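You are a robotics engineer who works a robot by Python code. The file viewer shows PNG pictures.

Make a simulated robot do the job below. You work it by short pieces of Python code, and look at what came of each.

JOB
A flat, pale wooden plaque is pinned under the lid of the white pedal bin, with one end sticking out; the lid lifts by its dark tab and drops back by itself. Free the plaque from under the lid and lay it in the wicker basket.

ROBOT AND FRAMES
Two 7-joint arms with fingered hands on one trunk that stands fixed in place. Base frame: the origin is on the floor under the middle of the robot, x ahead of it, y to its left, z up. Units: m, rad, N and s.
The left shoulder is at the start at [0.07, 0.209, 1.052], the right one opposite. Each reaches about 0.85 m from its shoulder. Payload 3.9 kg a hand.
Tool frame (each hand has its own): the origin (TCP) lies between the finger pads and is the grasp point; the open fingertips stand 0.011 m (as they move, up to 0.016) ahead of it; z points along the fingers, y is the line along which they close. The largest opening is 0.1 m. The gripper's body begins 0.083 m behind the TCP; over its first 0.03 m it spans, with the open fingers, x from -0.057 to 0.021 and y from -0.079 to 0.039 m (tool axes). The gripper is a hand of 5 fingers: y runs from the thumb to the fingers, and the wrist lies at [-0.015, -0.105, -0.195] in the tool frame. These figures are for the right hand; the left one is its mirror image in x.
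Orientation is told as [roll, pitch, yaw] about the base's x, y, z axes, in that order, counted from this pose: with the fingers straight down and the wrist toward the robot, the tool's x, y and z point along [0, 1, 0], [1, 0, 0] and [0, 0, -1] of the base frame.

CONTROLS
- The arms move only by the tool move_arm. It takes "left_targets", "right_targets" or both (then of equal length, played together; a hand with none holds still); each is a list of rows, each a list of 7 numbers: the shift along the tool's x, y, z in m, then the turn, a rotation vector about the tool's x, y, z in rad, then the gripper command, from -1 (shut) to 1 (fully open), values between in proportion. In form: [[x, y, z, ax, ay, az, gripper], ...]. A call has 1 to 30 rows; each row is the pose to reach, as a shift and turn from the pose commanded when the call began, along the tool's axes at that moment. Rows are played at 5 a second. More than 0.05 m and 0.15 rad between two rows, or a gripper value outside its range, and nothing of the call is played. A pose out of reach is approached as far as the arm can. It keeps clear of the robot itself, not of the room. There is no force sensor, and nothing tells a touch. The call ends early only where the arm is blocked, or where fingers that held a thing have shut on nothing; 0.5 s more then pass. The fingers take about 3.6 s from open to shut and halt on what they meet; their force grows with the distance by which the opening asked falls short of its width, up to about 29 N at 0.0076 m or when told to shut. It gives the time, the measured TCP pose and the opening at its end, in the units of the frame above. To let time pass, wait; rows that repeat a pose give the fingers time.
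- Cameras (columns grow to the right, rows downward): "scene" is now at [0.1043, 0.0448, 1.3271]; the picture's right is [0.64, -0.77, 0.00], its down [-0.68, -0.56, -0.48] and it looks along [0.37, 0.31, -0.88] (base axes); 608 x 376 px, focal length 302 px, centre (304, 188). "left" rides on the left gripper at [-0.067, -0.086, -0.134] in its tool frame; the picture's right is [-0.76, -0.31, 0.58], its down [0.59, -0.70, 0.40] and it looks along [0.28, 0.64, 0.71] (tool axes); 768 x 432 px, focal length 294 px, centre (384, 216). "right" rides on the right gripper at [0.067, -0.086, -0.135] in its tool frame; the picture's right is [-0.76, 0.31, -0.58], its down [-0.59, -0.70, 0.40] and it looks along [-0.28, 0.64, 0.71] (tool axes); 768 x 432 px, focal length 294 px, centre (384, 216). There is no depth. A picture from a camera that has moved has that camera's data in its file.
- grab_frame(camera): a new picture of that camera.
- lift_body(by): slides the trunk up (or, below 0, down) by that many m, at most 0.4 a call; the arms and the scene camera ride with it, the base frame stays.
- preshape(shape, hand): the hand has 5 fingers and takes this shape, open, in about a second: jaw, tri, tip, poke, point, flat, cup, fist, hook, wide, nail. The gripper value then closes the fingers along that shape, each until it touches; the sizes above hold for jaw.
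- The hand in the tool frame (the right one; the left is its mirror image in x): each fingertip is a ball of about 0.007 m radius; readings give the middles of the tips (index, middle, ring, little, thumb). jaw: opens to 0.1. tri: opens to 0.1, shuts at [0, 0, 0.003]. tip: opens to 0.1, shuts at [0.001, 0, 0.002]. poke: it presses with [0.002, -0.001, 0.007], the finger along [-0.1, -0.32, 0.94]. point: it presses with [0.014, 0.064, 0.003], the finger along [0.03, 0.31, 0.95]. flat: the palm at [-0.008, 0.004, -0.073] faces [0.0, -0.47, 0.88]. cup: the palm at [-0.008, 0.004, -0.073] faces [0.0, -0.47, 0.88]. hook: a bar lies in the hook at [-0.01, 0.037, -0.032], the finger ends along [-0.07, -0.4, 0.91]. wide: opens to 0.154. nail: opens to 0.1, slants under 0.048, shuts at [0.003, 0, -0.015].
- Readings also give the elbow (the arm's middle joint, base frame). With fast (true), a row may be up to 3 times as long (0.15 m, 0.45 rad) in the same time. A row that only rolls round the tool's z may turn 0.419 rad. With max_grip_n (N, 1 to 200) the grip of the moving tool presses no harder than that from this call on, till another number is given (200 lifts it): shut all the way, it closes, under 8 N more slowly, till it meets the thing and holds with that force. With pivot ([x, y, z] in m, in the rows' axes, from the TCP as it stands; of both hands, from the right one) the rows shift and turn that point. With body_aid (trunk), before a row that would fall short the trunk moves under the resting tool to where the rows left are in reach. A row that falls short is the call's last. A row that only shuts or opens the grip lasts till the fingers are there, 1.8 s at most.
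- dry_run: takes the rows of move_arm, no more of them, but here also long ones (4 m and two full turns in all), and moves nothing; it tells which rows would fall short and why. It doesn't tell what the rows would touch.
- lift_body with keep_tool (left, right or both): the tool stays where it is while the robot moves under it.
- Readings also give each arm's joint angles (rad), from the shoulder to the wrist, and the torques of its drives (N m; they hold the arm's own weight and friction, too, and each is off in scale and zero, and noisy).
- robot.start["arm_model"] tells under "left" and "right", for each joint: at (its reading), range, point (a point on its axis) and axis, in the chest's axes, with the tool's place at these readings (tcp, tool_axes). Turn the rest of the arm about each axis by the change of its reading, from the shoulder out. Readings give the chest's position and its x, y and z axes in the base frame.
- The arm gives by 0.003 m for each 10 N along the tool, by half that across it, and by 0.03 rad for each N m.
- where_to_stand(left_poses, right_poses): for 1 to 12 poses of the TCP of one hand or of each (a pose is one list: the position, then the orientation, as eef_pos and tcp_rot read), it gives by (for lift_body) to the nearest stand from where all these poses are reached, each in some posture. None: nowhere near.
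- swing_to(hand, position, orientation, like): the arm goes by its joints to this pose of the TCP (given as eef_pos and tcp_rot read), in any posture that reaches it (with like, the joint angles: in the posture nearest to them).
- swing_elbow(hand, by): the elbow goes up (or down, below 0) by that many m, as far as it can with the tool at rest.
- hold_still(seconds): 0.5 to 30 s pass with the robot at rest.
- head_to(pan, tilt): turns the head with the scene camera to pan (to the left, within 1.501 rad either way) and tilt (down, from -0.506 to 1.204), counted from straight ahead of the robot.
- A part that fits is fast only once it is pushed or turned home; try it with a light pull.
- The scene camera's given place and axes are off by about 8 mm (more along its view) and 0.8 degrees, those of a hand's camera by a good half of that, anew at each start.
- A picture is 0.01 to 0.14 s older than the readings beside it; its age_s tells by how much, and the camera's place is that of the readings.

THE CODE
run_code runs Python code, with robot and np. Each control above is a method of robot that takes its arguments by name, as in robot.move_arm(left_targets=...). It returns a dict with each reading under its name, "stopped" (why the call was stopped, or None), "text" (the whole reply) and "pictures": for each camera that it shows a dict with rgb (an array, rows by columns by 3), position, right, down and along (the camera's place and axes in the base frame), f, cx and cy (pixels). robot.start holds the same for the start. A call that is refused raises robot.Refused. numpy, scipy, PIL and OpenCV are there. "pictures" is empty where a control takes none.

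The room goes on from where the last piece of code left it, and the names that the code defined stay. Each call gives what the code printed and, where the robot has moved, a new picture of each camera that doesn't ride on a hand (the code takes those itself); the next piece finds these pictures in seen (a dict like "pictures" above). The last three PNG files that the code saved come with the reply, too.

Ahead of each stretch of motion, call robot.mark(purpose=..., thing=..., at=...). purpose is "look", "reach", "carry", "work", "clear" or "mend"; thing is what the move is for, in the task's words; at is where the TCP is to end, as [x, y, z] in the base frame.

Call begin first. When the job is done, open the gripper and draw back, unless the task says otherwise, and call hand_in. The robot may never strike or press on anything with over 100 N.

Request:
begin()

```text
The code runs in /workdir/runs/start0.
time: 0.0
left_eef_pos: [0.3989, 0.4471, 1.0656]
left_tcp_rot: [-0.001, 0.001, 0.442]
left_opening: 0.0997
left_shape: jaw
left_fingertips: [[-0.0058, 0.0554, 0.0001], [0.0111, 0.0571, 0.0041], [0.0273, 0.0579, 0.0002], [0.0432, 0.0544, -0.0209], [0.0001, -0.0584, 0.0035]]
left_joint angles: [2.519, 1.744, 1.384, 2.075, -0.965, -2.292, 1.482]
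left_joint torques: [5.7, -8.99, 6.08, -1.08, -0.6, 0.04, 0.02]
left_elbow: [0.0625, 0.498, 1.0311]
right_eef_pos: [0.5401, -0.0001, 0.97]
right_tcp_rot: [0.001, -0.002, 0.442]
right_opening: 0.0999
right_shape: jaw
right_fingertips: [[0.0053, 0.0545, 0.0002], [-0.011, 0.0572, 0.0039], [-0.028, 0.0578, -0.0001], [-0.0431, 0.0535, -0.0209], [0.0001, -0.0577, 0.0027]]
right_joint angles: [2.454, 0.476, 0.906, 1.852, 1.581, 0.88, -2.557]
right_joint torques: [12.99, 0.46, 7.1, -7.4, -0.5, -0.75, 0.05]
right_elbow: [0.2539, -0.321, 1.247]
trunk travel left (down, up): [-0.693, 0.147]
chest position: [-0.0009, 0.0003, 1.0518]
chest axes: [[1.0, 0.0, 0.0], [0.0, 1.0, 0.0], [0.0, 0.0, 1.0]]
head pan, tilt: [0.691, 1.068]
at 0 s; pictures: scene
```

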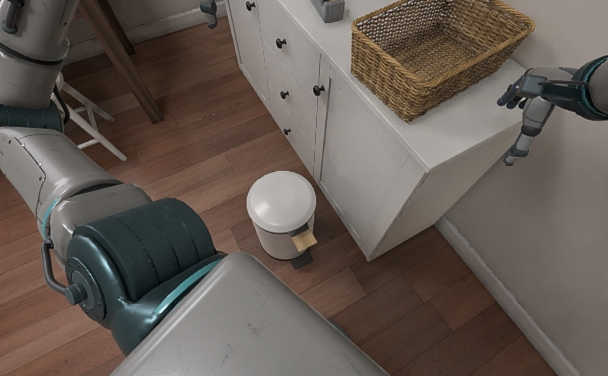

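```python
from PIL import Image
import json
print(robot.start.keys())
print(robot.start['arm_model'])
def save(p,name,scale=1,crop=None):
    im=Image.fromarray(p['rgb'])
    if crop: im=im.crop(crop)
    if scale!=1: im=im.resize((int(im.width*scale),int(im.height*scale)),Image.LANCZOS)
    im.save(name)
P={}
for c in ['scene','left','right']:
    r=robot.grab_frame(camera=c)
    P[c]=r['pictures'][c]
    print(c,{k:v for k,v in P[c].items() if k!='rgb'})
save(P['scene'],'s.png',6,(220,150,360,290))
save(P['left'],'l.png',1.5);save(P['right'],'r.png',1.5)
```

```text
dict_keys(['stopped', 'text', 'time', 'left_eef_pos', 'left_tcp_rot', 'left_opening', 'left_shape', 'left_fingertips', 'left_joint angles', 'left_joint torques', 'left_elbow', 'right_eef_pos', 'right_tcp_rot', 'right_opening', 'right_shape', 'right_fingertips', 'right_joint angles', 'right_joint torques', 'right_elbow', 'trunk travel left (down, up)', 'chest position', 'chest axes', 'head pan, tilt', 'pictures', 'arm_model'])
{'left': {'at': [2.51764, 1.74428, 1.38457, 2.07502, -0.96517, -2.29074, 1.48196], 'range': [[-1.15192, 2.96706], [-0.40143, 2.56563], [-2.56563, 2.56563], [0.03491, 2.51327], [-2.86234, 2.86234], [-2.86234, 2.86234], [-3.00197, 3.00197]], 'point': [[0.07, 0.1395, 0.0], [0.07, 0.2087, 0.0], [0.0613, 0.2939, -0.0121], [0.0622, 0.4976, -0.0202], [0.1426, 0.4903, 0.0571], [0.2974, 0.4153, 0.2084], [0.3273, 0.4295, 0.1645]], 'axis': [[0.0, -1.0, 0.0], [-0.8116, 0.0, 0.5842], [0.1008, -0.985, 0.14], [0.691, -0.032, -0.7222], [-0.6755, 0.3274, -0.6607], [-0.8618, -0.4928, -0.1202], [-0.5443, -0.2579, 0.7983]], 'slides': [False, False, False, False, False, False, False], 'tcp': [0.3989, 0.4468, 0.0135], 'tool_axes': [[-0.4278, 0.9039, 0.0003], [0.9039, 0.4278, 0.0006], [0.0004, 0.0006, -1.0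]]}, 'right': {'at': [2.45411, 0.47717, 0.90583, 1.8511, 1.58127, 0.87895, -2.55761], 'range': [[-1.15192, 2.96706], [-0.40143, 2.56563], [-2.56563, 2.56563], [0.03491, 2.51327], [-2.86234, 2.86234], [-2.86234, 2.86234], [-3.00197, 3.00197]], 'point': [[0.07, -0.1395, 0.0], [0.07, -0.2088, 0.0], [0.1187, -0.2484, 0.0593], [0.2534, -0.3203, 0.1945], [0.3316, -0.2416, 0.1811], [0.4513, -0.0586, 0.1129], [0.4813, -0.0444, 0.069]], 'axis': [[0.0, -1.0, 0.0], [0.7729, 0.0, -0.6345], [0.5637, -0.4592, 0.6866], [-0.4285, 0.5481, 0.7183], [0.5227, 0.7989, -0.2977], [-0.3806, 0.6192, -0.6868], [0.5451, 0.2581, -0.7977]], 'slides': [False, False, False, False, False, False, False], 'tcp': [0.5402, 0.0001, -0.0819], 'tool_axes': [[-0.4277, 0.9039, 0.0002], [0.9039, 0.4277, 0.0016], [0.0014, 0.0008, -1.0]]}}
scene {'position': array([0.1043, 0.0448, 1.3271]), 'right': array([ 0.6371, -0.7708,  0.    ]), 'down': array([-0.6754, -0.5582, -0.4819]), 'along': array([ 0.3714,  0.307 , -0.8762]), 'f': 301.7, 'cx': 304.0, 'cy': 188.0, 'age_s': 0.037}
left {'position': array([0.3498, 0.35  , 1.1978]), 'right': array([ 0.0462, -0.8154, -0.5771]), 'down': array([-0.8875,  0.2317, -0.3983]), 'along': array([ 0.4586,  0.5305, -0.7129]), 'f': 294.0, 'cx': 384.0, 'cy': 216.0, 'age_s': 0.046}
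right {'position': array([0.4354, 0.0228, 1.1033]), 'right': array([ 0.5998, -0.5545,  0.5768]), 'down': array([-0.384 , -0.832 , -0.4004]), 'along': array([ 0.7019,  0.0187, -0.712 ]), 'f': 294.0, 'cx': 384.0, 'cy': 216.0, 'age_s': 0.051}
at 0 s; pictures: s.png, l.png, r.png
```

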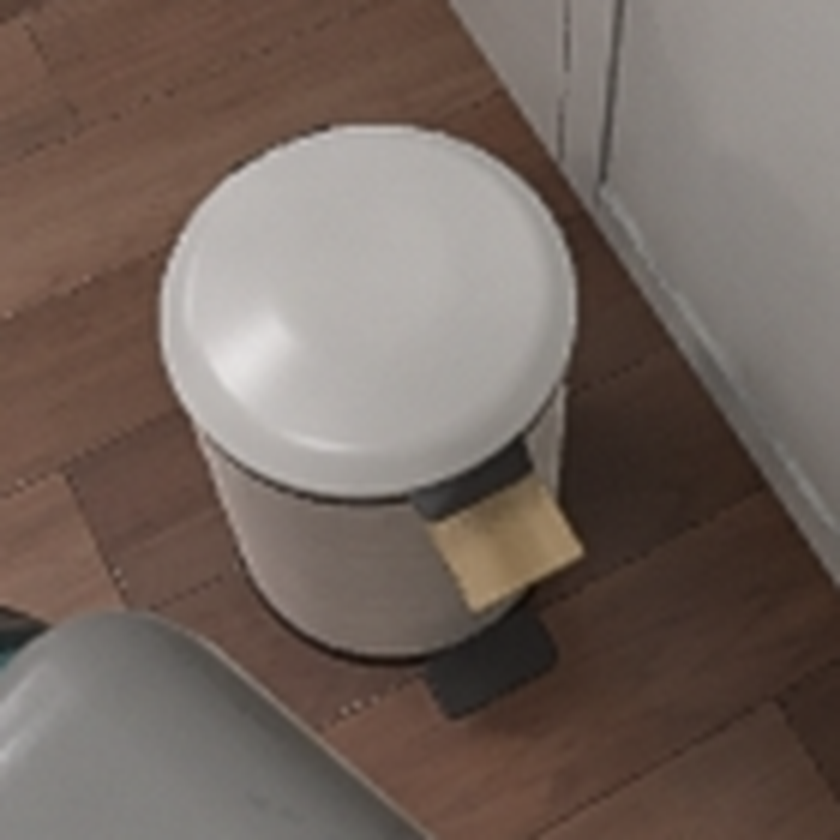

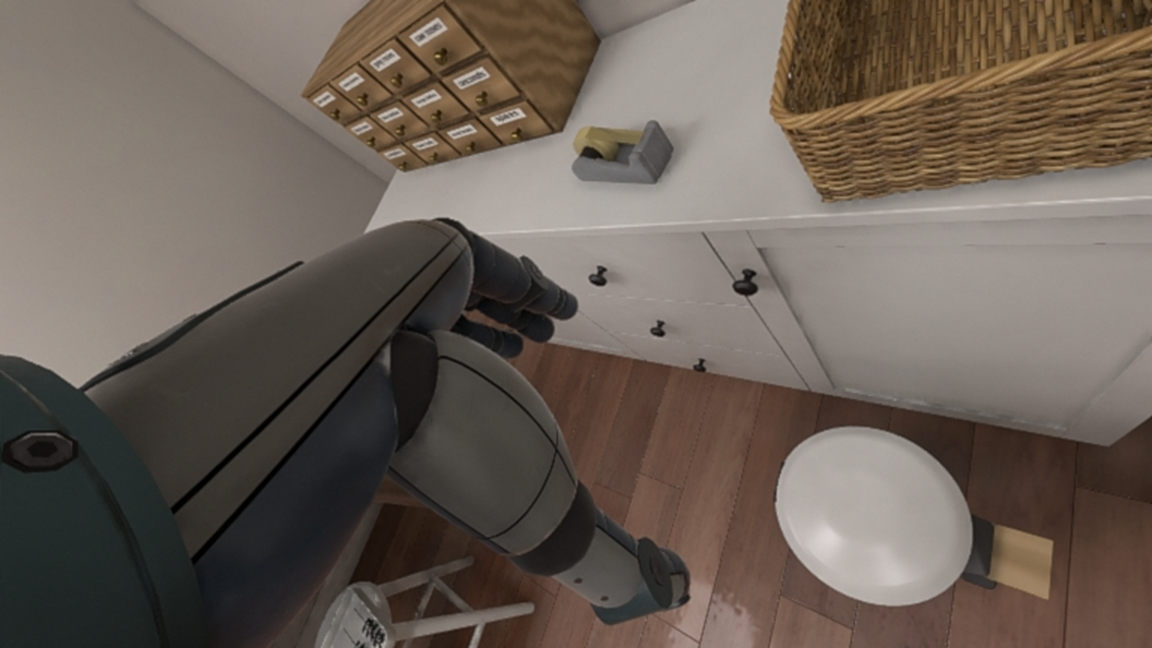

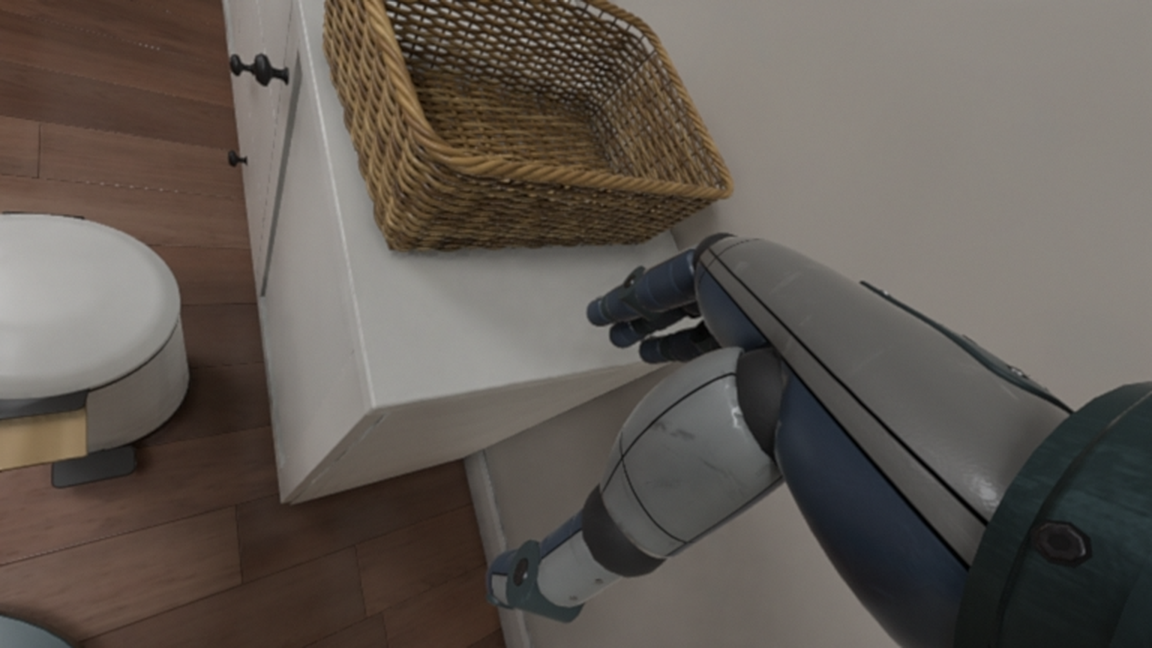

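```python
from PIL import ImageDraw
def zoom(p,name,crop,scale,step=10,pts=None):
    im=Image.fromarray(p['rgb']).crop(crop)
    im=im.resize((int(im.width*scale),int(im.height*scale)),Image.BICUBIC)
    d=ImageDraw.Draw(im)
    for x in range((crop[0]//step+1)*step,crop[2],step):
        X=(x-crop[0])*scale
        d.line([(X,0),(X,8)],fill=(0,255,0)); d.text((X+2,8),str(x),fill=(0,255,0))
    for y in range((crop[1]//step+1)*step,crop[3],step):
        Y=(y-crop[1])*scale
        d.line([(0,Y),(8,Y)],fill=(0,255,0)); d.text((10,Y-4),str(y),fill=(0,255,0))
    if pts is not None:
        for q in pts:
            u,v=proj(p,q); X=(u-crop[0])*scale;Y=(v-crop[1])*scale
            d.ellipse([X-2,Y-2,X+2,Y+2],outline=(255,0,0))
    im.save(name)
def ray(p,u,v):
    d=p['along']+p['right']*(u-p['cx'])/p['f']+p['down']*(v-p['cy'])/p['f']
    return np.array(p['position']),d/np.linalg.norm(d)
def proj(p,q):
    d=np.array(q)-p['position']; z=d@p['along']
    return np.array([p['cx']+p['f']*(d@p['right'])/z,p['cy']+p['f']*(d@p['down'])/z])
def onz(p,u,v,z):
    o,d=ray(p,u,v); return o+d*(z-o[2])/d[2]
def tri(obs):
    A=np.zeros((3,3));b=np.zeros(3)
    for p,u,v in obs:
        o,d=ray(p,u,v);M=np.eye(3)-np.outer(d,d);A+=M;b+=M@o
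    q=np.linalg.solve(A,b)
    return q,[np.round(proj(p,q)-[u,v],1) for p,u,v in obs]
zoom(P['scene'],'s.png',(270,205,335,275),14,5)
zoom(P['left'],'l.png',(620,320,720,420),10)
zoom(P['right'],'r.png',(0,240,110,340),10)
```

```text
at 0 s; pictures: s.png, l.png, r.png
```

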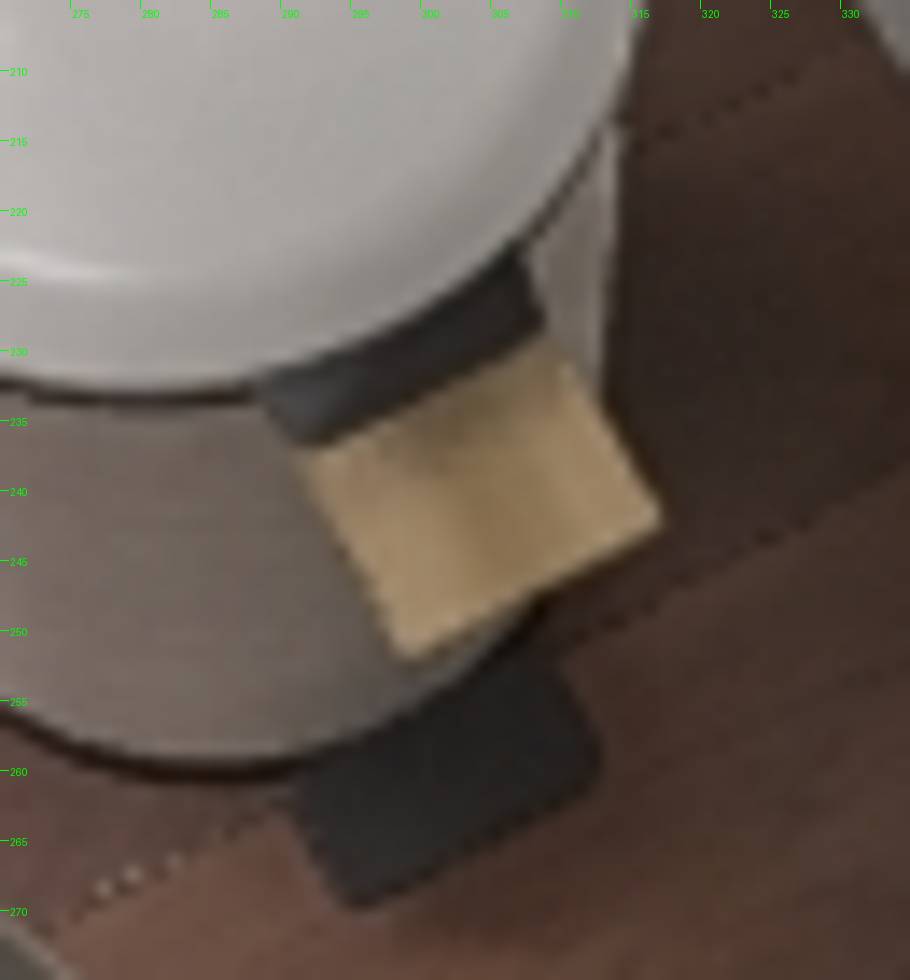

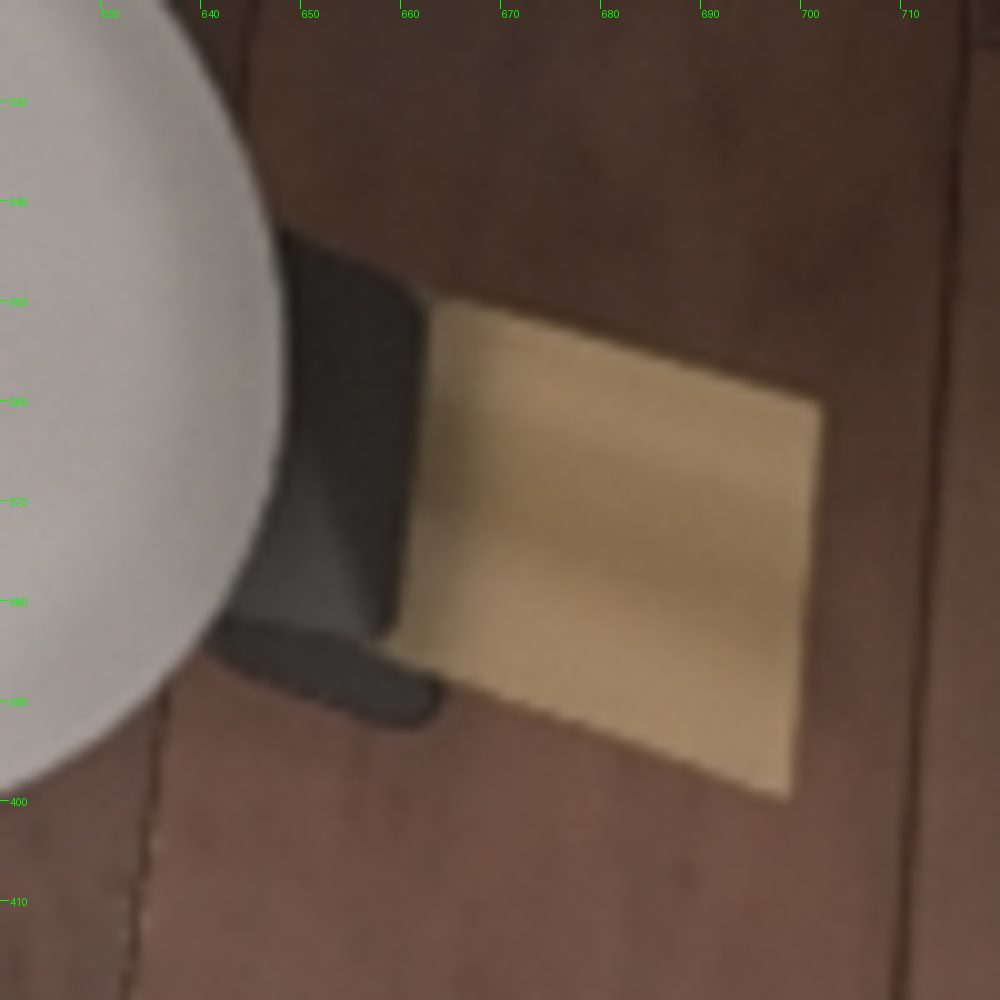

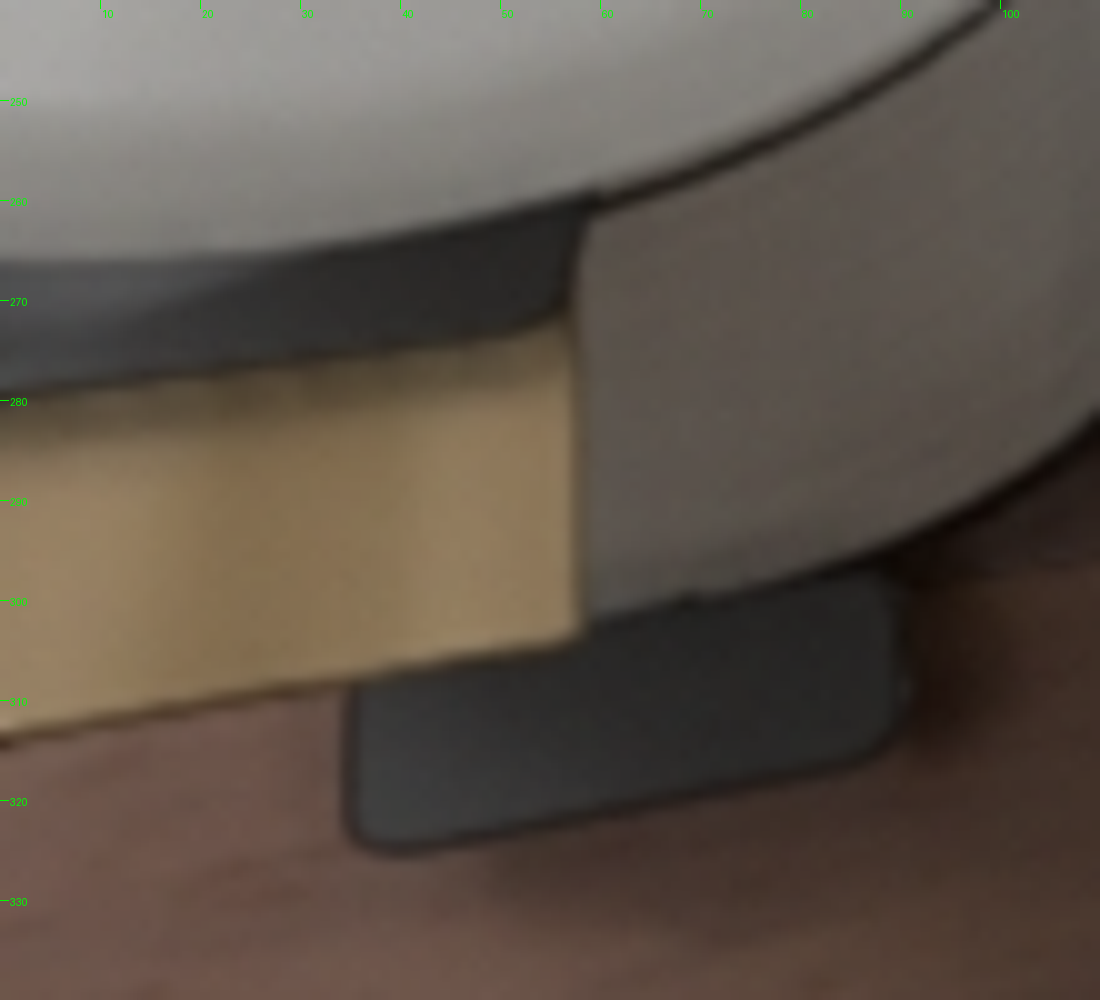

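```python
np.set_printoptions(precision=4,suppress=True)
S,L,Rr=P['scene'],P['left'],P['right']
print('plq A',tri([(S,317.3,242),(L,702.3,360.3),(Rr,58,303)]))
print('plq A',tri([(S,317.3,242),(L,702.3,360.3)]))
print('plq B',tri([(S,299,252.3),(L,699,400)]))
print('tab A',tri([(S,309.3,228.5),(L,663,349.5),(Rr,57,272.5)]))
print('tab B',tri([(S,291.5,237.5),(L,659.5,384.5)]))
print('tab root A',tri([(S,307,222),(L,648,342.5),(Rr,59,259)]))
print('pedal',tri([(S,295,270.8),(L,664,394),(Rr,34.5,326.5)]))
print('pedal2',tri([(S,313.8,260.5),(Rr,91,315)]))
print('cab top corner',tri([(S,429,168),(Rr,373/1.5,408/1.5)]))
print('cab bottom corner',tri([(S,368,261),(Rr,282/1.5,503/1.5),(L,1108/1.5,445/1.5)]))
print('knob',tri([(S,317,90.5),(Rr,262/1.5,68/1.5),(L,744/1.5,287/1.5)]))
zoom(S,'s.png',(200,0,608,376),3,20)
zoom(L,'l.png',(480,250,768,432),4,20)
zoom(Rr,'r.png',(0,0,520,432),2.4,20)
```

```text
plq A (array([0.3916, 0.2204, 0.3457]), [array([ 0.8, -0.5]), array([-2.5, -0.8]), array([-2.7,  2.4])])
plq A (array([0.3886, 0.2193, 0.3507]), [array([ 0.5, -0.2]), array([-0.4,  0.9])])
plq B (array([0.3228, 0.2446, 0.3477]), [array([ 0.5, -0.1]), array([-0.5,  0.8])])
tab A (array([0.4103, 0.2713, 0.3495]), [array([ 0.6, -0.5]), array([-2.1, -1.2]), array([-2.9,  2.3])])
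tab B (array([0.344 , 0.2944, 0.3575]), [array([ 0.7, -0.2]), array([-0.6,  1.1])])
tab root A (array([0.4221, 0.2913, 0.3557]), [array([ 0.6, -0.5]), array([-1.8, -0.8]), array([-2.4,  2.1])])
pedal (array([0.3232, 0.2718, 0.0318]), [array([ 0.7, -0.8]), array([-1.9, -0.3]), array([-1.9,  2.6])])
pedal2 (array([ 0.415 ,  0.2474, -0.0102]), [array([-0.5, -0.6]), array([0.3, 1.2])])
cab top corner (array([0.5434, 0.0594, 0.7816]), [array([0.5, 0.5]), array([-0.4, -1.2])])
cab bottom corner (array([0.5537, 0.0586, 0.0456]), [array([ 0.3, -1.6]), array([-0.4,  3. ]), array([-2. ,  0.7])])
knob (array([0.683 , 0.471 , 0.6548]), [array([-0. , -0.9]), array([-0.9,  1.6]), array([-0. , -0.4])])
at 0 s; pictures: s.png, l.png, r.png
```

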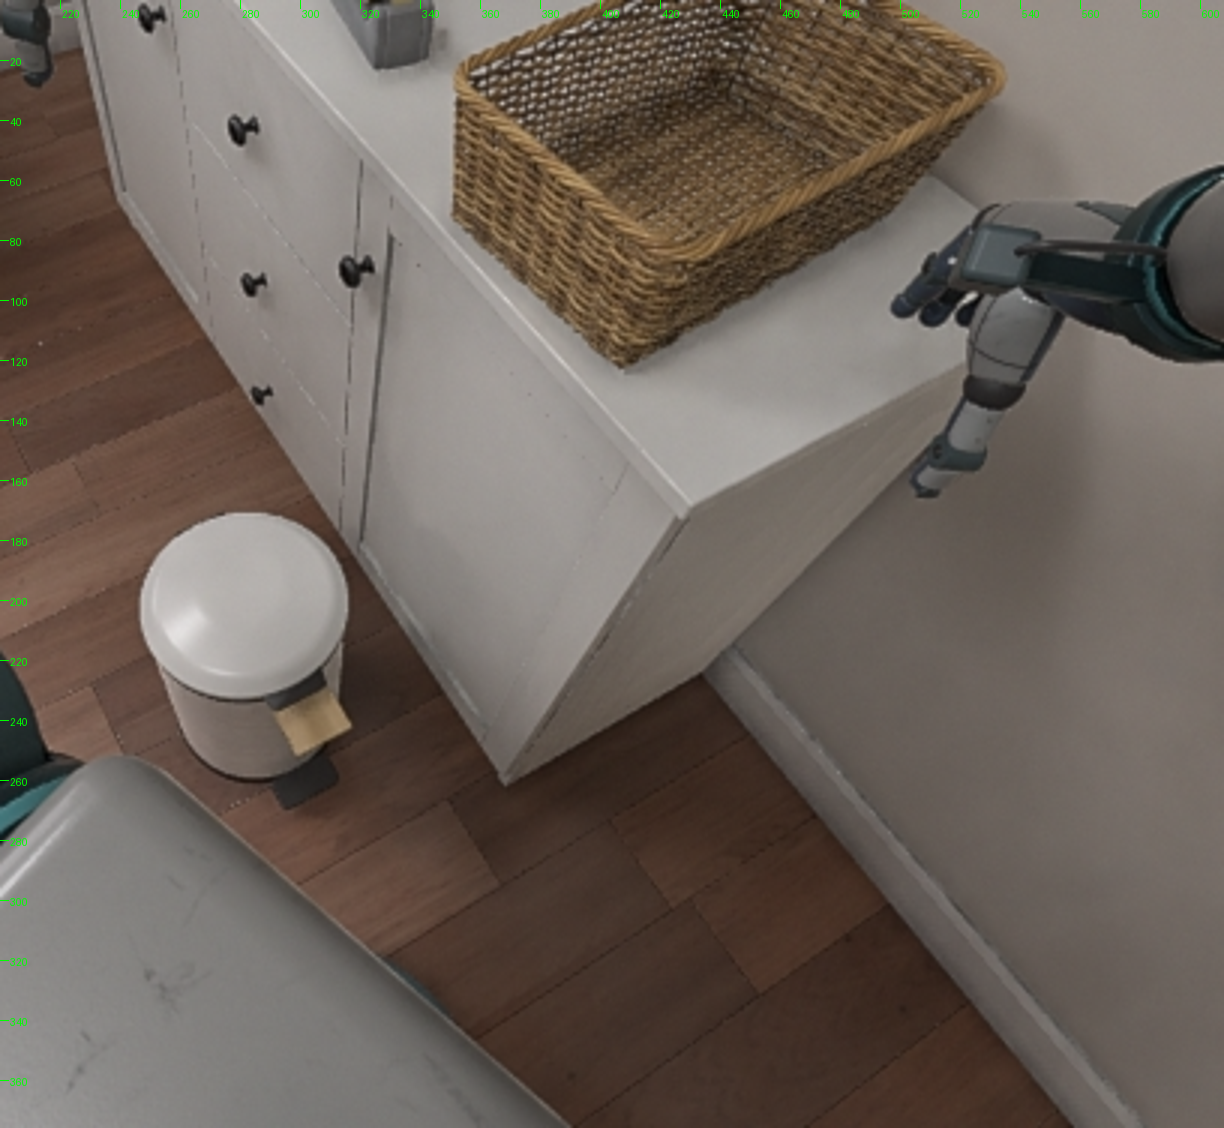

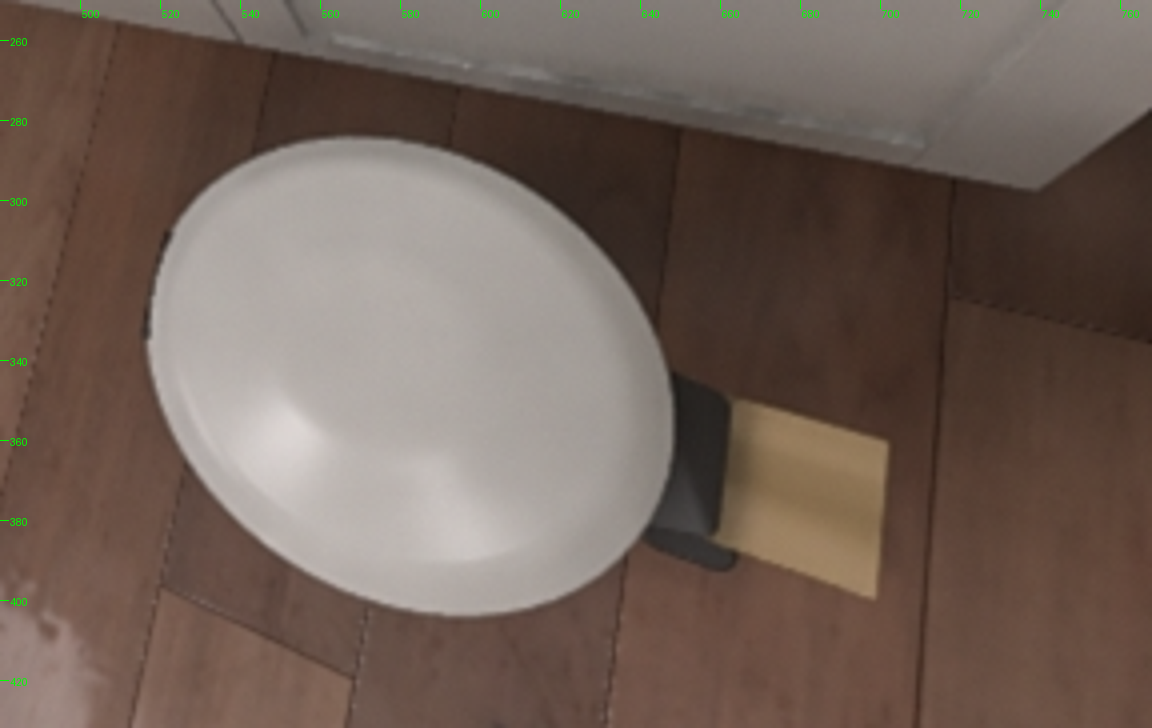

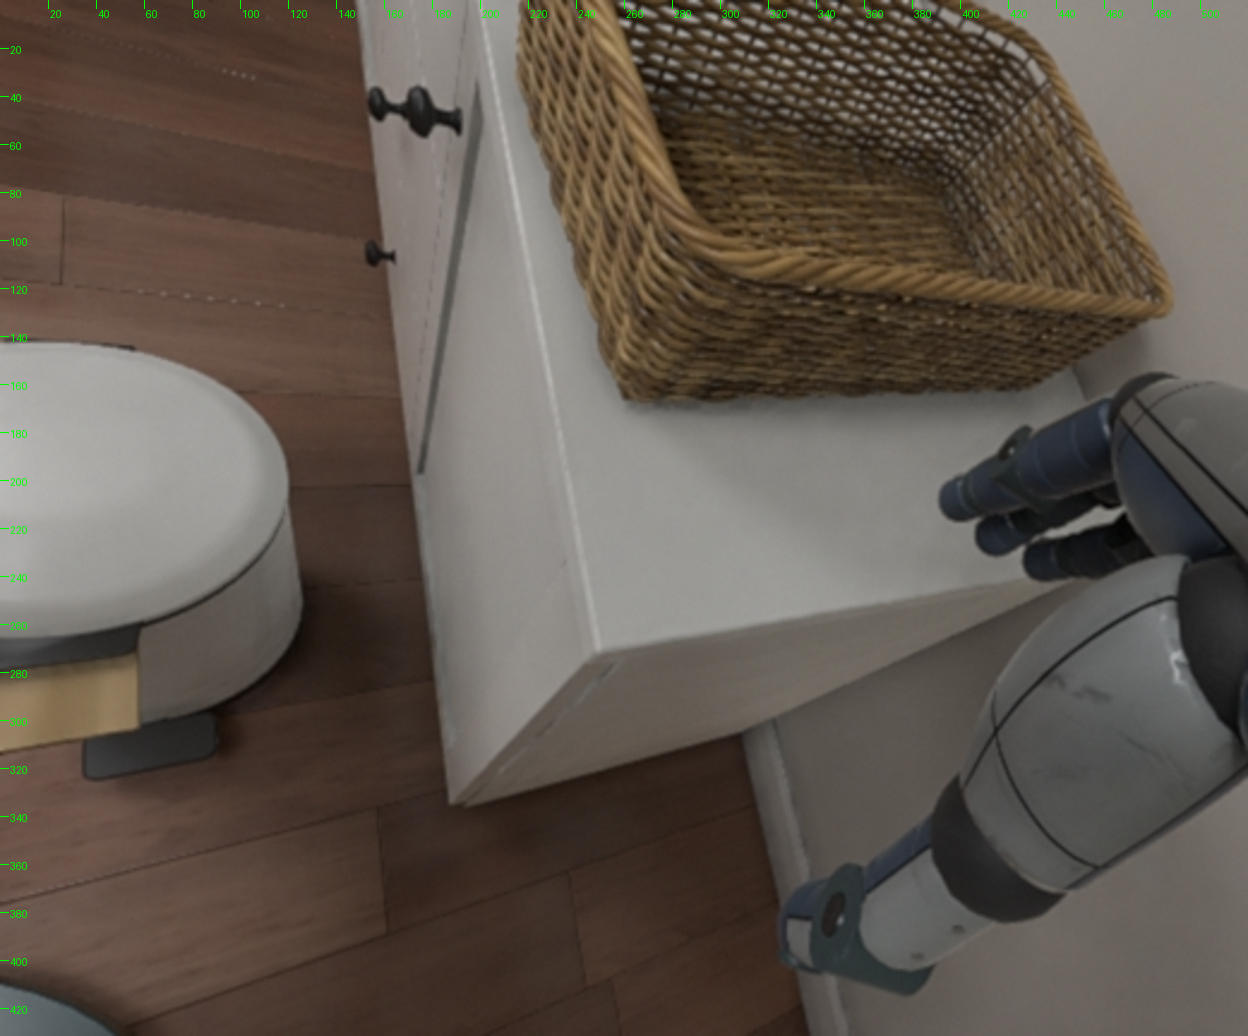

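```python
from scipy.spatial.transform import Rotation as Ro
from scipy.optimize import least_squares
print('bask bottom near-front',tri([(S,408,122.5),(Rr,260,167)]))
print('bask bottom far-front',tri([(S,351.5,72.5),(L,824/1.5,201/1.5)]))
print('rim near-front',tri([(S,419,85),(Rr,296,106)]))
print('rim near-back',tri([(S,532,25),(Rr,485,126)]))
print('rim far-front',tri([(S,354,25),(L,782/1.5,116/1.5)]))
for z in (0.91,0.92):
    print('rim far-back',onz(Rr,428,16,z))
print('bottom near-back',onz(S,497,73,0.78),onz(Rr,425,162,0.78))
print('bottom far-back',onz(Rr,400,72,0.79),onz(S,443,30,0.79))
print('cab edge',onz(S,278,0,0.78),onz(S,429,168,0.78),onz(S,520,123,0.78), onz(S,510,58,0.78))
print('wall',onz(S,436,223,0),onz(S,556,375,0))
for uv in [(247,202),(316,200),(282,171),(280,232)]: print('lid',onz(S,*uv,0.36))
print('hinge',onz(L,521,308,0.35),onz(L,516,334,0.35))
print('base',onz(Rr,0,410,0.2),onz(Rr,52,432,0.2),onz(S,330,320,0.2),onz(S,346,335,0.2))
print('stool',onz(S,125,160,0),onz(S,112,119,0),onz(S,157,122,0))
R0=np.array([[0,1,0],[1,0,0],[0,0,-1.]]).T
def rpy2R(r): return Ro.from_euler('xyz',r).as_matrix()@R0
def R2rpy(R): return Ro.from_matrix(R@R0.T).as_euler('xyz')
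AM=robot.start['arm_model']
def fk(h,q,chest=np.array([0,0,1.0518])):
    m=AM[h];R=np.eye(3);t=np.zeros(3);pts=[]
    for i in range(7):
        p=np.array(m['point'][i]);a=np.array(m['axis'][i]);a=a/np.linalg.norm(a)
        pts.append(R@p+t+chest)
        Ri=Ro.from_rotvec(a*(q[i]-m['at'][i])).as_matrix()
        t=R@(p-Ri@p)+t;R=R@Ri
    return R@np.array(m['tcp'])+t+chest,R@np.array(m['tool_axes']).T,np.array(pts)
for h in ('left','right'):
    p,R,pts=fk(h,robot.start[h+'_joint angles']);print(p,R2rpy(R));print(pts)
    p,R,pts=fk(h,np.zeros(7));print('zero',p,R);print(pts)
```

```text
bask bottom near-front (array([0.6116, 0.157 , 0.7971]), [array([-0.1, -0.3]), array([-0.1,  0.6])])
bask bottom far-front (array([0.6694, 0.3534, 0.7926]), [array([ 0.2, -0.2]), array([-0. ,  0.3])])
rim near-front (array([0.6381, 0.1738, 0.8784]), [array([ 0.1, -0.4]), array([-0.4,  0.7])])
rim near-back (array([0.8971, 0.061 , 0.9267]), [array([ 0.6, -0.1]), array([-0.6, -0.3])])
rim far-front (array([0.6647, 0.3643, 0.9182]), [array([ 0.3, -0.4]), array([0.1, 0.8])])
rim far-back [1.0115 0.2973 0.91  ]
rim far-back [0.9817 0.2831 0.92  ]
bottom near-back [0.9231 0.0659 0.78  ] [0.9314 0.0774 0.78  ]
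bottom far-back [1.032  0.2789 0.79  ] [0.9813 0.2551 0.79  ]
cab edge [0.8048 0.73   0.78  ] [0.545  0.0608 0.78  ] [ 0.7935 -0.0434  0.78  ] [1.0024 0.0622 0.78  ]
wall [ 0.9184 -0.0905  0.    ] [ 0.652  -0.7265  0.    ]
lid [0.3407 0.5041 0.36  ]
lid [0.5038 0.3193 0.36  ]
lid [0.5178 0.4943 0.36  ]
lid [0.3314 0.338  0.36  ]
hinge [0.5049 0.5209 0.35  ] [0.442  0.5428 0.35  ]
base [0.2605 0.1241 0.2   ] [0.295  0.0411 0.2   ] [0.2399 0.041  0.2   ] [ 0.2372 -0.0285  0.2   ]
stool [0.1938 1.3474 0.    ] [0.3129 1.6477 0.    ] [0.4637 1.4303 0.    ]
[0.3988 0.4469 1.0656] [ 0.0013 -0.0012  0.4419]
[[0.07   0.1395 1.0518]
 [0.07   0.2087 1.0518]
 [0.0613 0.2939 1.0397]
 [0.0623 0.4976 1.0316]
 [0.1426 0.4903 1.109 ]
 [0.2973 0.4152 1.2604]
 [0.3272 0.4295 1.2165]]
zero [0.0365 0.1936 0.2078] [[ 0.0002  0.7987 -0.6017]
 [ 1.     -0.0001  0.0002]
 [ 0.     -0.6018 -0.7987]]
[[0.07   0.1395 1.0518]
 [0.07   0.2087 1.0518]
 [0.07   0.2087 0.9653]
 [0.0403 0.2086 0.7636]
 [0.07   0.2086 0.6558]
 [0.0699 0.2086 0.4268]
 [0.0699 0.2086 0.3718]]
[0.5396 0.0004 0.9694] [-0.0006  0.      0.4423]
[[ 0.07   -0.1395  1.0518]
 [ 0.07   -0.2088  1.0518]
 [ 0.1187 -0.2483  1.1111]
 [ 0.2535 -0.32    1.2464]
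 [ 0.3316 -0.2412  1.2328]
 [ 0.451  -0.0581  1.1644]
 [ 0.4809 -0.0439  1.1204]]
zero [ 0.0367 -0.1936  0.2079] [[ 0.0002  0.7987 -0.6017]
 [ 1.     -0.      0.0002]
 [ 0.0002 -0.6017 -0.7987]]
[[ 0.07   -0.1395  1.0518]
 [ 0.07   -0.2088  1.0518]
 [ 0.07   -0.2087  0.9654]
 [ 0.0403 -0.2087  0.7637]
 [ 0.07   -0.2087  0.6559]
 [ 0.0701 -0.2087  0.4269]
 [ 0.0701 -0.2087  0.3719]]
at 0 s; pictures: none, as the robot has not moved
```

```python
import cv2
def avgframe(c,n=6):
    ps=[robot.grab_frame(camera=c)['pictures'][c] for i in range(n)]
    p=dict(ps[0]);p['rgb']=np.mean([q['rgb'].astype(float) for q in ps],0).round().astype(np.uint8);return p
def rect(p,o,a,b,ar,br,res=0.0004):
    A,B=np.meshgrid(np.arange(*ar,res),np.arange(*br,res))
    Q=o+A[...,None]*a+B[...,None]*b-p['position']
    z=Q@p['along']
    U=p['cx']+p['f']*(Q@p['right'])/z-0.5;V=p['cy']+p['f']*(Q@p['down'])/z-0.5
    return cv2.remap(p['rgb'],U.astype(np.float32),V.astype(np.float32),cv2.INTER_CUBIC)
az=np.radians(69);u=np.array([np.cos(az),np.sin(az),0]);v=np.array([np.sin(az),-np.cos(az),0]);ez=np.array([0,0,1.])
E=np.array([0.356,0.232,0.349])
ims=[rect(p,E,v,-u,(-0.07,0.07),(-0.13,0.03),0.0003) for p in (S,L,Rr)]
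im=np.hstack(ims);im=(255*(im/255.)**0.65).astype(np.uint8)
Image.fromarray(im).save('rect.png')
ims=[rect(p,E,v,-u,(-0.14,0.14),(-0.33,0.03),0.0006) for p in (S,L,Rr)]
im=np.hstack(ims);im=(255*(im/255.)**0.8).astype(np.uint8)
Image.fromarray(im).save('rect2.png')
```

```text
at 0 s; pictures: rect.png, rect2.png
```

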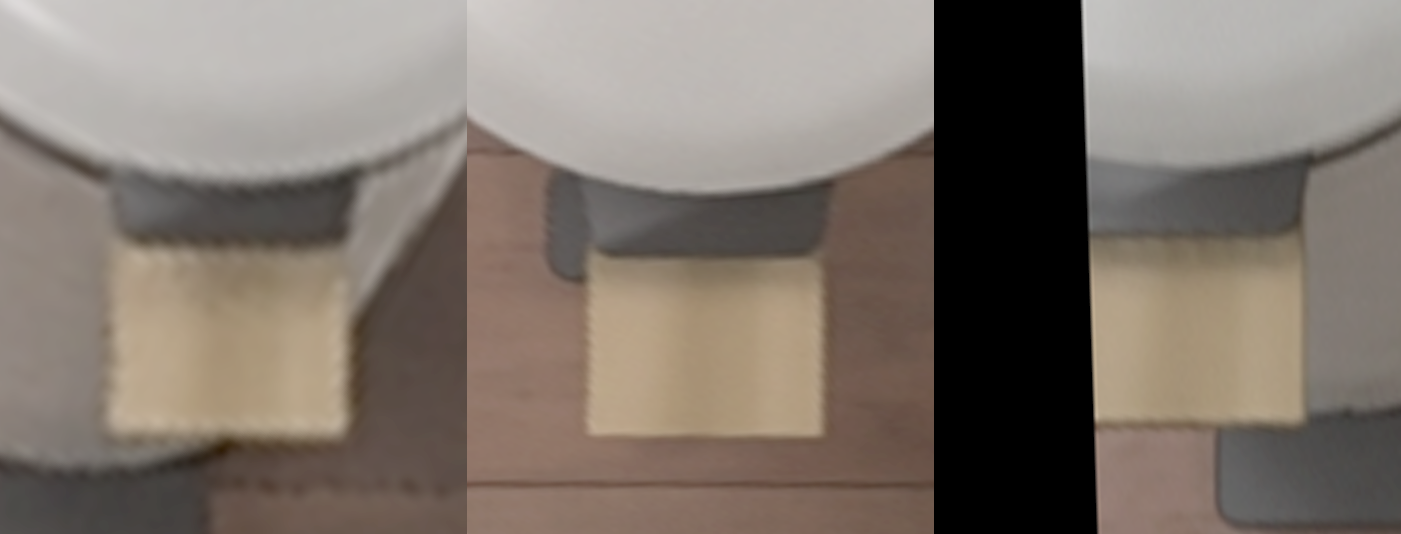

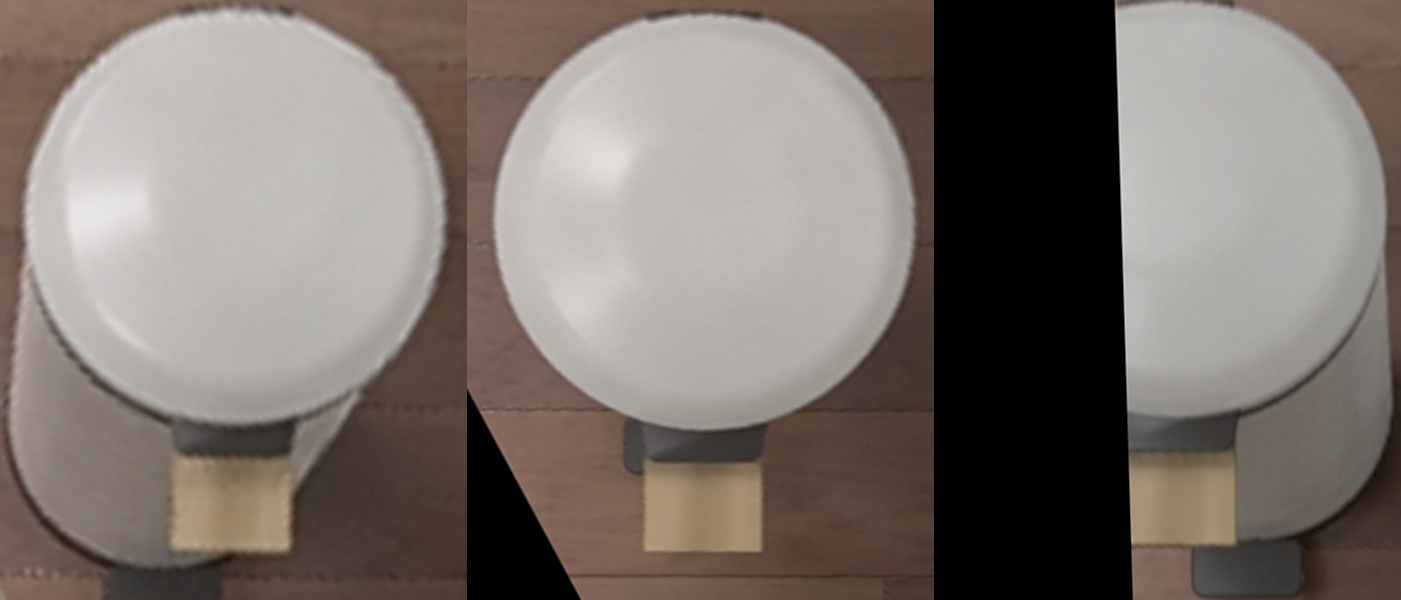

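```python
def ik(h,p,R,q0,zc,w=0.02):
    rg=np.array(AM[h]['range']);ch=np.array([0,0,zc])
    def f(q):
        pp,RR,_=fk(h,q,ch)
        return np.r_[(pp-p)*10,Ro.from_matrix(RR@R.T).as_rotvec()*2,w*(q-q0)]
    s=least_squares(f,np.clip(q0,rg[:,0]+.06,rg[:,1]-.06),bounds=(rg[:,0]+.05,rg[:,1]-.05))
    return s.x,np.linalg.norm(s.fun[:6])
def Ryz(y,z):
    y=np.array(y,float);z=np.array(z,float);z/=np.linalg.norm(z);y=y-z*(y@z);y/=np.linalg.norm(y)
    return np.array([np.cross(y,z),y,z]).T
def B(uu,vv,h): return E+uu*u+vv*v+h*ez
def toB(p): d=np.array(p)-E; return np.array([d@u,d@v,d@ez])
def RL(beta): b=np.radians(beta); return Ryz(-ez,np.cos(b)*u+np.sin(b)*v)
def RR_(phi,s=1): f=np.radians(phi); return Ryz(s*v,-np.cos(f)*ez+np.sin(f)*u)
qL0=np.array(robot.start['left_joint angles']);qR0=np.array(robot.start['right_joint angles'])
def follow(h,q,pa,Ra,pb,Rb,zc,n=20):
    rv=Ro.from_matrix(Rb@Ra.T).as_rotvec();out=[]
    for s in np.linspace(0,1,n+1)[1:]:
        q,e=ik(h,pa+(pb-pa)*s,Ro.from_rotvec(rv*s).as_matrix()@Ra,q,zc);out.append((q,e))
    return out
pL0,RL0=np.array(robot.start['left_eef_pos']),rpy2R(robot.start['left_tcp_rot'])
pR0,RR0=np.array(robot.start['right_eef_pos']),rpy2R(robot.start['right_tcp_rot'])
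rng=np.random.default_rng(0)
for dz in (0.27,):
  for beta in (90,70,50):
    o=follow('left',qL0,pL0,RL0,B(0.025,-0.015,dz),RL(beta),1.0518)
    q,e=o[-1];print('L',dz,beta,q.round(2),round(max(x[1] for x in o),3),fk('left',q)[2][[3,5]]-dz*ez)
    rg=np.array(AM['left']['range'])
    for k in range(6):
        q,e=ik('left',B(0.025,-0.015,dz),RL(beta),rng.uniform(rg[:,0],rg[:,1]),1.0518,0.002)
        if e<0.01: print('    alt',q.round(2),fk('left',q)[2][3]-dz*ez)
  for phi,s in ((0,1),(25,-1)):
    o=follow('right',qR0,pR0,RR0,B(0.065,0,0.012+dz),RR_(phi,s),1.0518)
    q,e=o[-1];print('R',dz,phi,s,q.round(2),round(max(x[1] for x in o),3),fk('right',q)[2][[3,5]]-dz*ez)
def pose(p,R): return list(map(float,np.r_[p,R2rpy(R)]))
for beta in (90,70,50):
    print(robot.where_to_stand(left_poses=[pose(B(0.025,-0.015,0),RL(beta))],right_poses=[pose(B(0.065,0,0.012),RR_(0))])['text'])
```

```text
L 0.27 90 [ 2.11  2.52  0.11  2.13 -2.17 -0.2   2.68] 0.0 [[-0.1134  0.3802  0.6373]
 [ 0.1636  0.3166  0.4541]]
    alt [ 2.1   2.39  0.06  2.13 -2.81 -0.12 -2.91] [-0.0953  0.4078  0.6516]
    alt [ 2.1   2.39  0.07  2.13 -2.78 -0.12 -2.95] [-0.096   0.4069  0.6511]
    alt [ 0.32  1.49  1.52  2.13 -1.36  0.75  2.03] [0.0855 0.4936 0.7315]
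    alt [ 1.22  1.43  0.59  2.13 -1.37  0.85  2.06] [0.1144 0.4918 0.7391]
    alt [-0.08  1.49  1.94  2.13 -1.36  0.72  2.02] [0.0766 0.4935 0.7289]
L 0.27 70 [ 2.1   2.52  0.08  2.09 -2.36 -0.04  2.95] 0.5 [[-0.115   0.3795  0.6385]
 [ 0.1512  0.3159  0.4398]]
    alt [ 0.8   1.3   0.99  2.19  2.72 -1.3  -0.62] [0.1311 0.4798 0.7   ]
    alt [ 2.17  2.52 -0.11  2.19 -0.84  0.51  1.09] [-0.1077  0.375   0.6247]
    alt [ 2.17  2.5  -0.11  2.19 -0.86  0.52  1.12] [-0.1048  0.3793  0.6259]
L 0.27 50 [ 2.38  2.52 -0.37  2.18 -1.14  1.07  1.21] 0.974 [[-0.0764  0.3688  0.5898]
 [ 0.1714  0.1831  0.454 ]]
    alt [ 0.6   1.12  1.25  2.18 -1.06  1.74  1.63] [0.1478 0.4559 0.6524]
    alt [ 1.52 -0.35 -0.05  2.18 -2.09 -1.76  0.97] [0.3393 0.1108 0.7387]
    alt [ 2.38  2.52 -0.37  2.18  2.58 -1.07 -1.35] [-0.0763  0.3688  0.5897]
    alt [ 1.52 -0.35 -0.05  2.18 -2.09 -1.76  0.97] [0.3393 0.1108 0.7387]
R 0.27 0 1 [ 0.74 -0.35  1.57  1.19 -0.52  1.96 -1.9 ] 0.419 [[ 0.2448 -0.0817  0.589 ]
 [ 0.2721  0.254   0.5589]]
R 0.27 25 -1 [ 1.23 -0.35  1.17  0.77 -0.46 -1.09 -1.89] 0.085 [[ 0.3118 -0.0839  0.6826]
 [ 0.4526  0.1905  0.5441]]
code6:38: UserWarning: Gimbal lock detected. Setting third angle to zero since it is not possible to uniquely determine all angles.
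  print(robot.where_to_stand(left_poses=[pose(B(0.025,-0.015,0),RL(beta))],right_poses=[pose(B(0.065,0,0.012),RR_(0))])['text'])
by: None
by: None
by: None
at 0 s; pictures: scene
```

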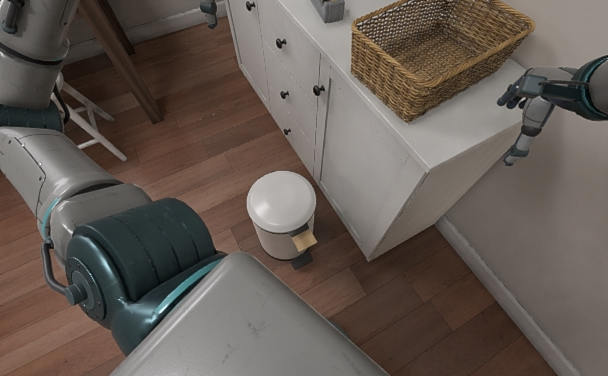

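```python
import warnings;warnings.filterwarnings('ignore')
import time
def wts(h,ps):
    r=robot.where_to_stand(**{h+'_poses':[pose(*x) for x in ps]});return r.get('by')
t=time.time()
for s in (1,-1):
    for phi in (0,15,25,35,45,60):
        print('R tab',s,phi,wts('right',[(B(0.065,0,0.012),RR_(phi,s))]))
for beta in (110,90,70,50):
    print('L plq',beta,wts('left',[(B(0.025,-0.015,0),RL(beta))]))
for beta in (0,20,45):
    print('R plq',beta,wts('right',[(B(0.025,0,0),RL(beta))]))
for s in (1,-1):
    for phi in (-20,0,):
        print('L tab',s,phi,wts('left',[(B(0.065,0,0.012),RR_(phi,s))]))
print(time.time()-t)
```

```text
R tab 1 0 None
R tab 1 15 None
R tab 1 25 -0.4
R tab 1 35 -0.4
R tab 1 45 -0.3
R tab 1 60 -0.3
R tab -1 0 None
R tab -1 15 -0.4
R tab -1 25 -0.5
R tab -1 35 -0.5
R tab -1 45 -0.5
R tab -1 60 -0.4
L plq 110 -0.2
L plq 90 -0.2
L plq 70 -0.1
L plq 50 -0.2
R plq 0 -0.3
R plq 20 -0.3
R plq 45 -0.4
L tab 1 -20 -0.2
L tab 1 0 -0.1
L tab -1 -20 -0.3
L tab -1 0 -0.2
2.844705820083618
at 0 s; pictures: scene
```

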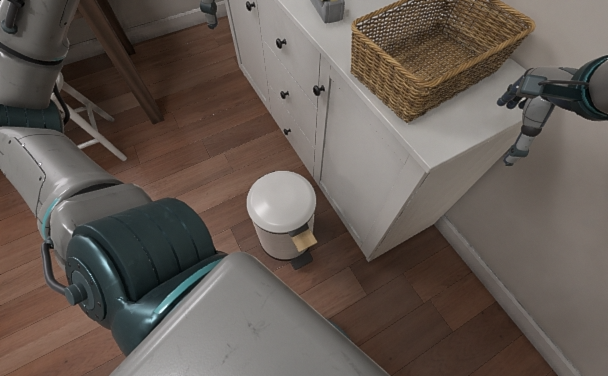

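```python
def row(p0,Ra,p,R,g): return list(map(float,np.r_[Ra.T@(np.array(p)-p0),Ro.from_matrix(Ra.T@R).as_rotvec(),g]))
def gv(o): return float(np.clip(o/0.05-1,-1,1))
for dz in (0.32,0.38):
  for s,phi in ((-1,20),(-1,30),(1,30)):
    r=robot.dry_run(right_targets=[row(pR0,RR0,B(0.065,0,0.012+dz+0.08),RR_(phi+10,s),1),row(pR0,RR0,B(0.065,0,0.012+dz),RR_(phi,s),1)])
    print('R',dz,s,phi,r['text'])
  for beta in (110,90,70):
    r=robot.dry_run(left_targets=[row(pL0,RL0,B(0.02,-0.015,dz),RL(beta),-0.8)])
    print('L',dz,beta,r['text'])
```

```text
R 0.32 -1 20 right hand would fall short: row 1 (row 1: joint 7 at its end (1 is at the shoulder); short by 0.24 m and 1.449 rad; another posture of the arm reaches the last pose; with body_aid the robot looks for a place from which the rows are in reach)
right fingertips at the last pose, as now bent (base frame): [[0.326, 0.307, 0.678], [0.33, 0.324, 0.68], [0.336, 0.338, 0.69], [0.342, 0.343, 0.715], [0.434, 0.273, 0.678]]
R 0.32 -1 30 every row is in reach
right fingertips at the last pose, as now bent (base frame): [[0.326, 0.307, 0.677], [0.33, 0.324, 0.682], [0.335, 0.336, 0.694], [0.34, 0.337, 0.72], [0.434, 0.273, 0.678]]
R 0.32 1 30 every row is in reach
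right fingertips at the last pose, as now bent (base frame): [[0.433, 0.278, 0.683], [0.43, 0.265, 0.672], [0.424, 0.25, 0.666], [0.412, 0.229, 0.677], [0.326, 0.315, 0.678]]
L 0.32 110 every row is in reach
left fingertips at the last pose, as now bent (base frame): [[0.354, 0.261, 0.613], [0.345, 0.246, 0.611], [0.331, 0.236, 0.61], [0.306, 0.238, 0.614], [0.352, 0.254, 0.726]]
L 0.32 90 every row is in reach
left fingertips at the last pose, as now bent (base frame): [[0.352, 0.262, 0.613], [0.349, 0.245, 0.611], [0.34, 0.231, 0.61], [0.315, 0.224, 0.614], [0.352, 0.255, 0.726]]
L 0.32 70 left hand would fall short: row 1 (row 1: joint 4 at its end (1 is at the shoulder); short by 0.256 m and 1.623 rad; another posture of the arm reaches the last pose; with body_aid the robot looks for a place from which the rows are in reach)
left fingertips at the last pose, as now bent (base frame): [[0.35, 0.263, 0.613], [0.353, 0.246, 0.611], [0.349, 0.229, 0.61], [0.328, 0.214, 0.614], [0.352, 0.256, 0.726]]
R 0.38 -1 20 right hand would fall short: row 1, 2 (row 1: joint 7 at its end (1 is at the shoulder); short by 0.246 m and 1.606 rad; another posture of the arm reaches the last pose; with body_aid the robot looks for a place from which the rows are in reach)
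right fingertips at the last pose, as now bent (base frame): [[0.326, 0.307, 0.738], [0.33, 0.324, 0.74], [0.336, 0.338, 0.75], [0.342, 0.343, 0.775], [0.434, 0.273, 0.738]]
R 0.38 -1 30 every row is in reach
right fingertips at the last pose, as now bent (base frame): [[0.326, 0.308, 0.737], [0.33, 0.324, 0.742], [0.335, 0.336, 0.754], [0.34, 0.337, 0.78], [0.434, 0.273, 0.738]]
R 0.38 1 30 every row is in reach
right fingertips at the last pose, as now bent (base frame): [[0.433, 0.278, 0.743], [0.43, 0.265, 0.732], [0.424, 0.25, 0.726], [0.412, 0.229, 0.737], [0.326, 0.315, 0.738]]
L 0.38 110 every row is in reach
left fingertips at the last pose, as now bent (base frame): [[0.354, 0.261, 0.673], [0.345, 0.246, 0.671], [0.331, 0.235, 0.67], [0.306, 0.238, 0.674], [0.352, 0.254, 0.786]]
L 0.38 90 left hand would fall short: row 1 (row 1: joint 4 at its end (1 is at the shoulder); short by 0.152 m and 0.995 rad; another posture of the arm reaches the last pose; with body_aid the robot looks for a place from which the rows are in reach)
left fingertips at the last pose, as now bent (base frame): [[0.352, 0.262, 0.673], [0.349, 0.245, 0.671], [0.34, 0.23, 0.67], [0.315, 0.224, 0.674], [0.352, 0.255, 0.786]]
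L 0.38 70 left hand would fall short: row 1 (row 1: joint 4 at its end (1 is at the shoulder); short by 0.22 m and 1.588 rad; the last pose is in reach with the trunk moved by 0.05 m; with body_aid the robot looks for a place from which the rows are in reach)
left fingertips at the last pose, as now bent (base frame): [[0.35, 0.263, 0.673], [0.353, 0.245, 0.671], [0.349, 0.229, 0.67], [0.328, 0.214, 0.674], [0.352, 0.256, 0.786]]
at 0 s; pictures: scene
```

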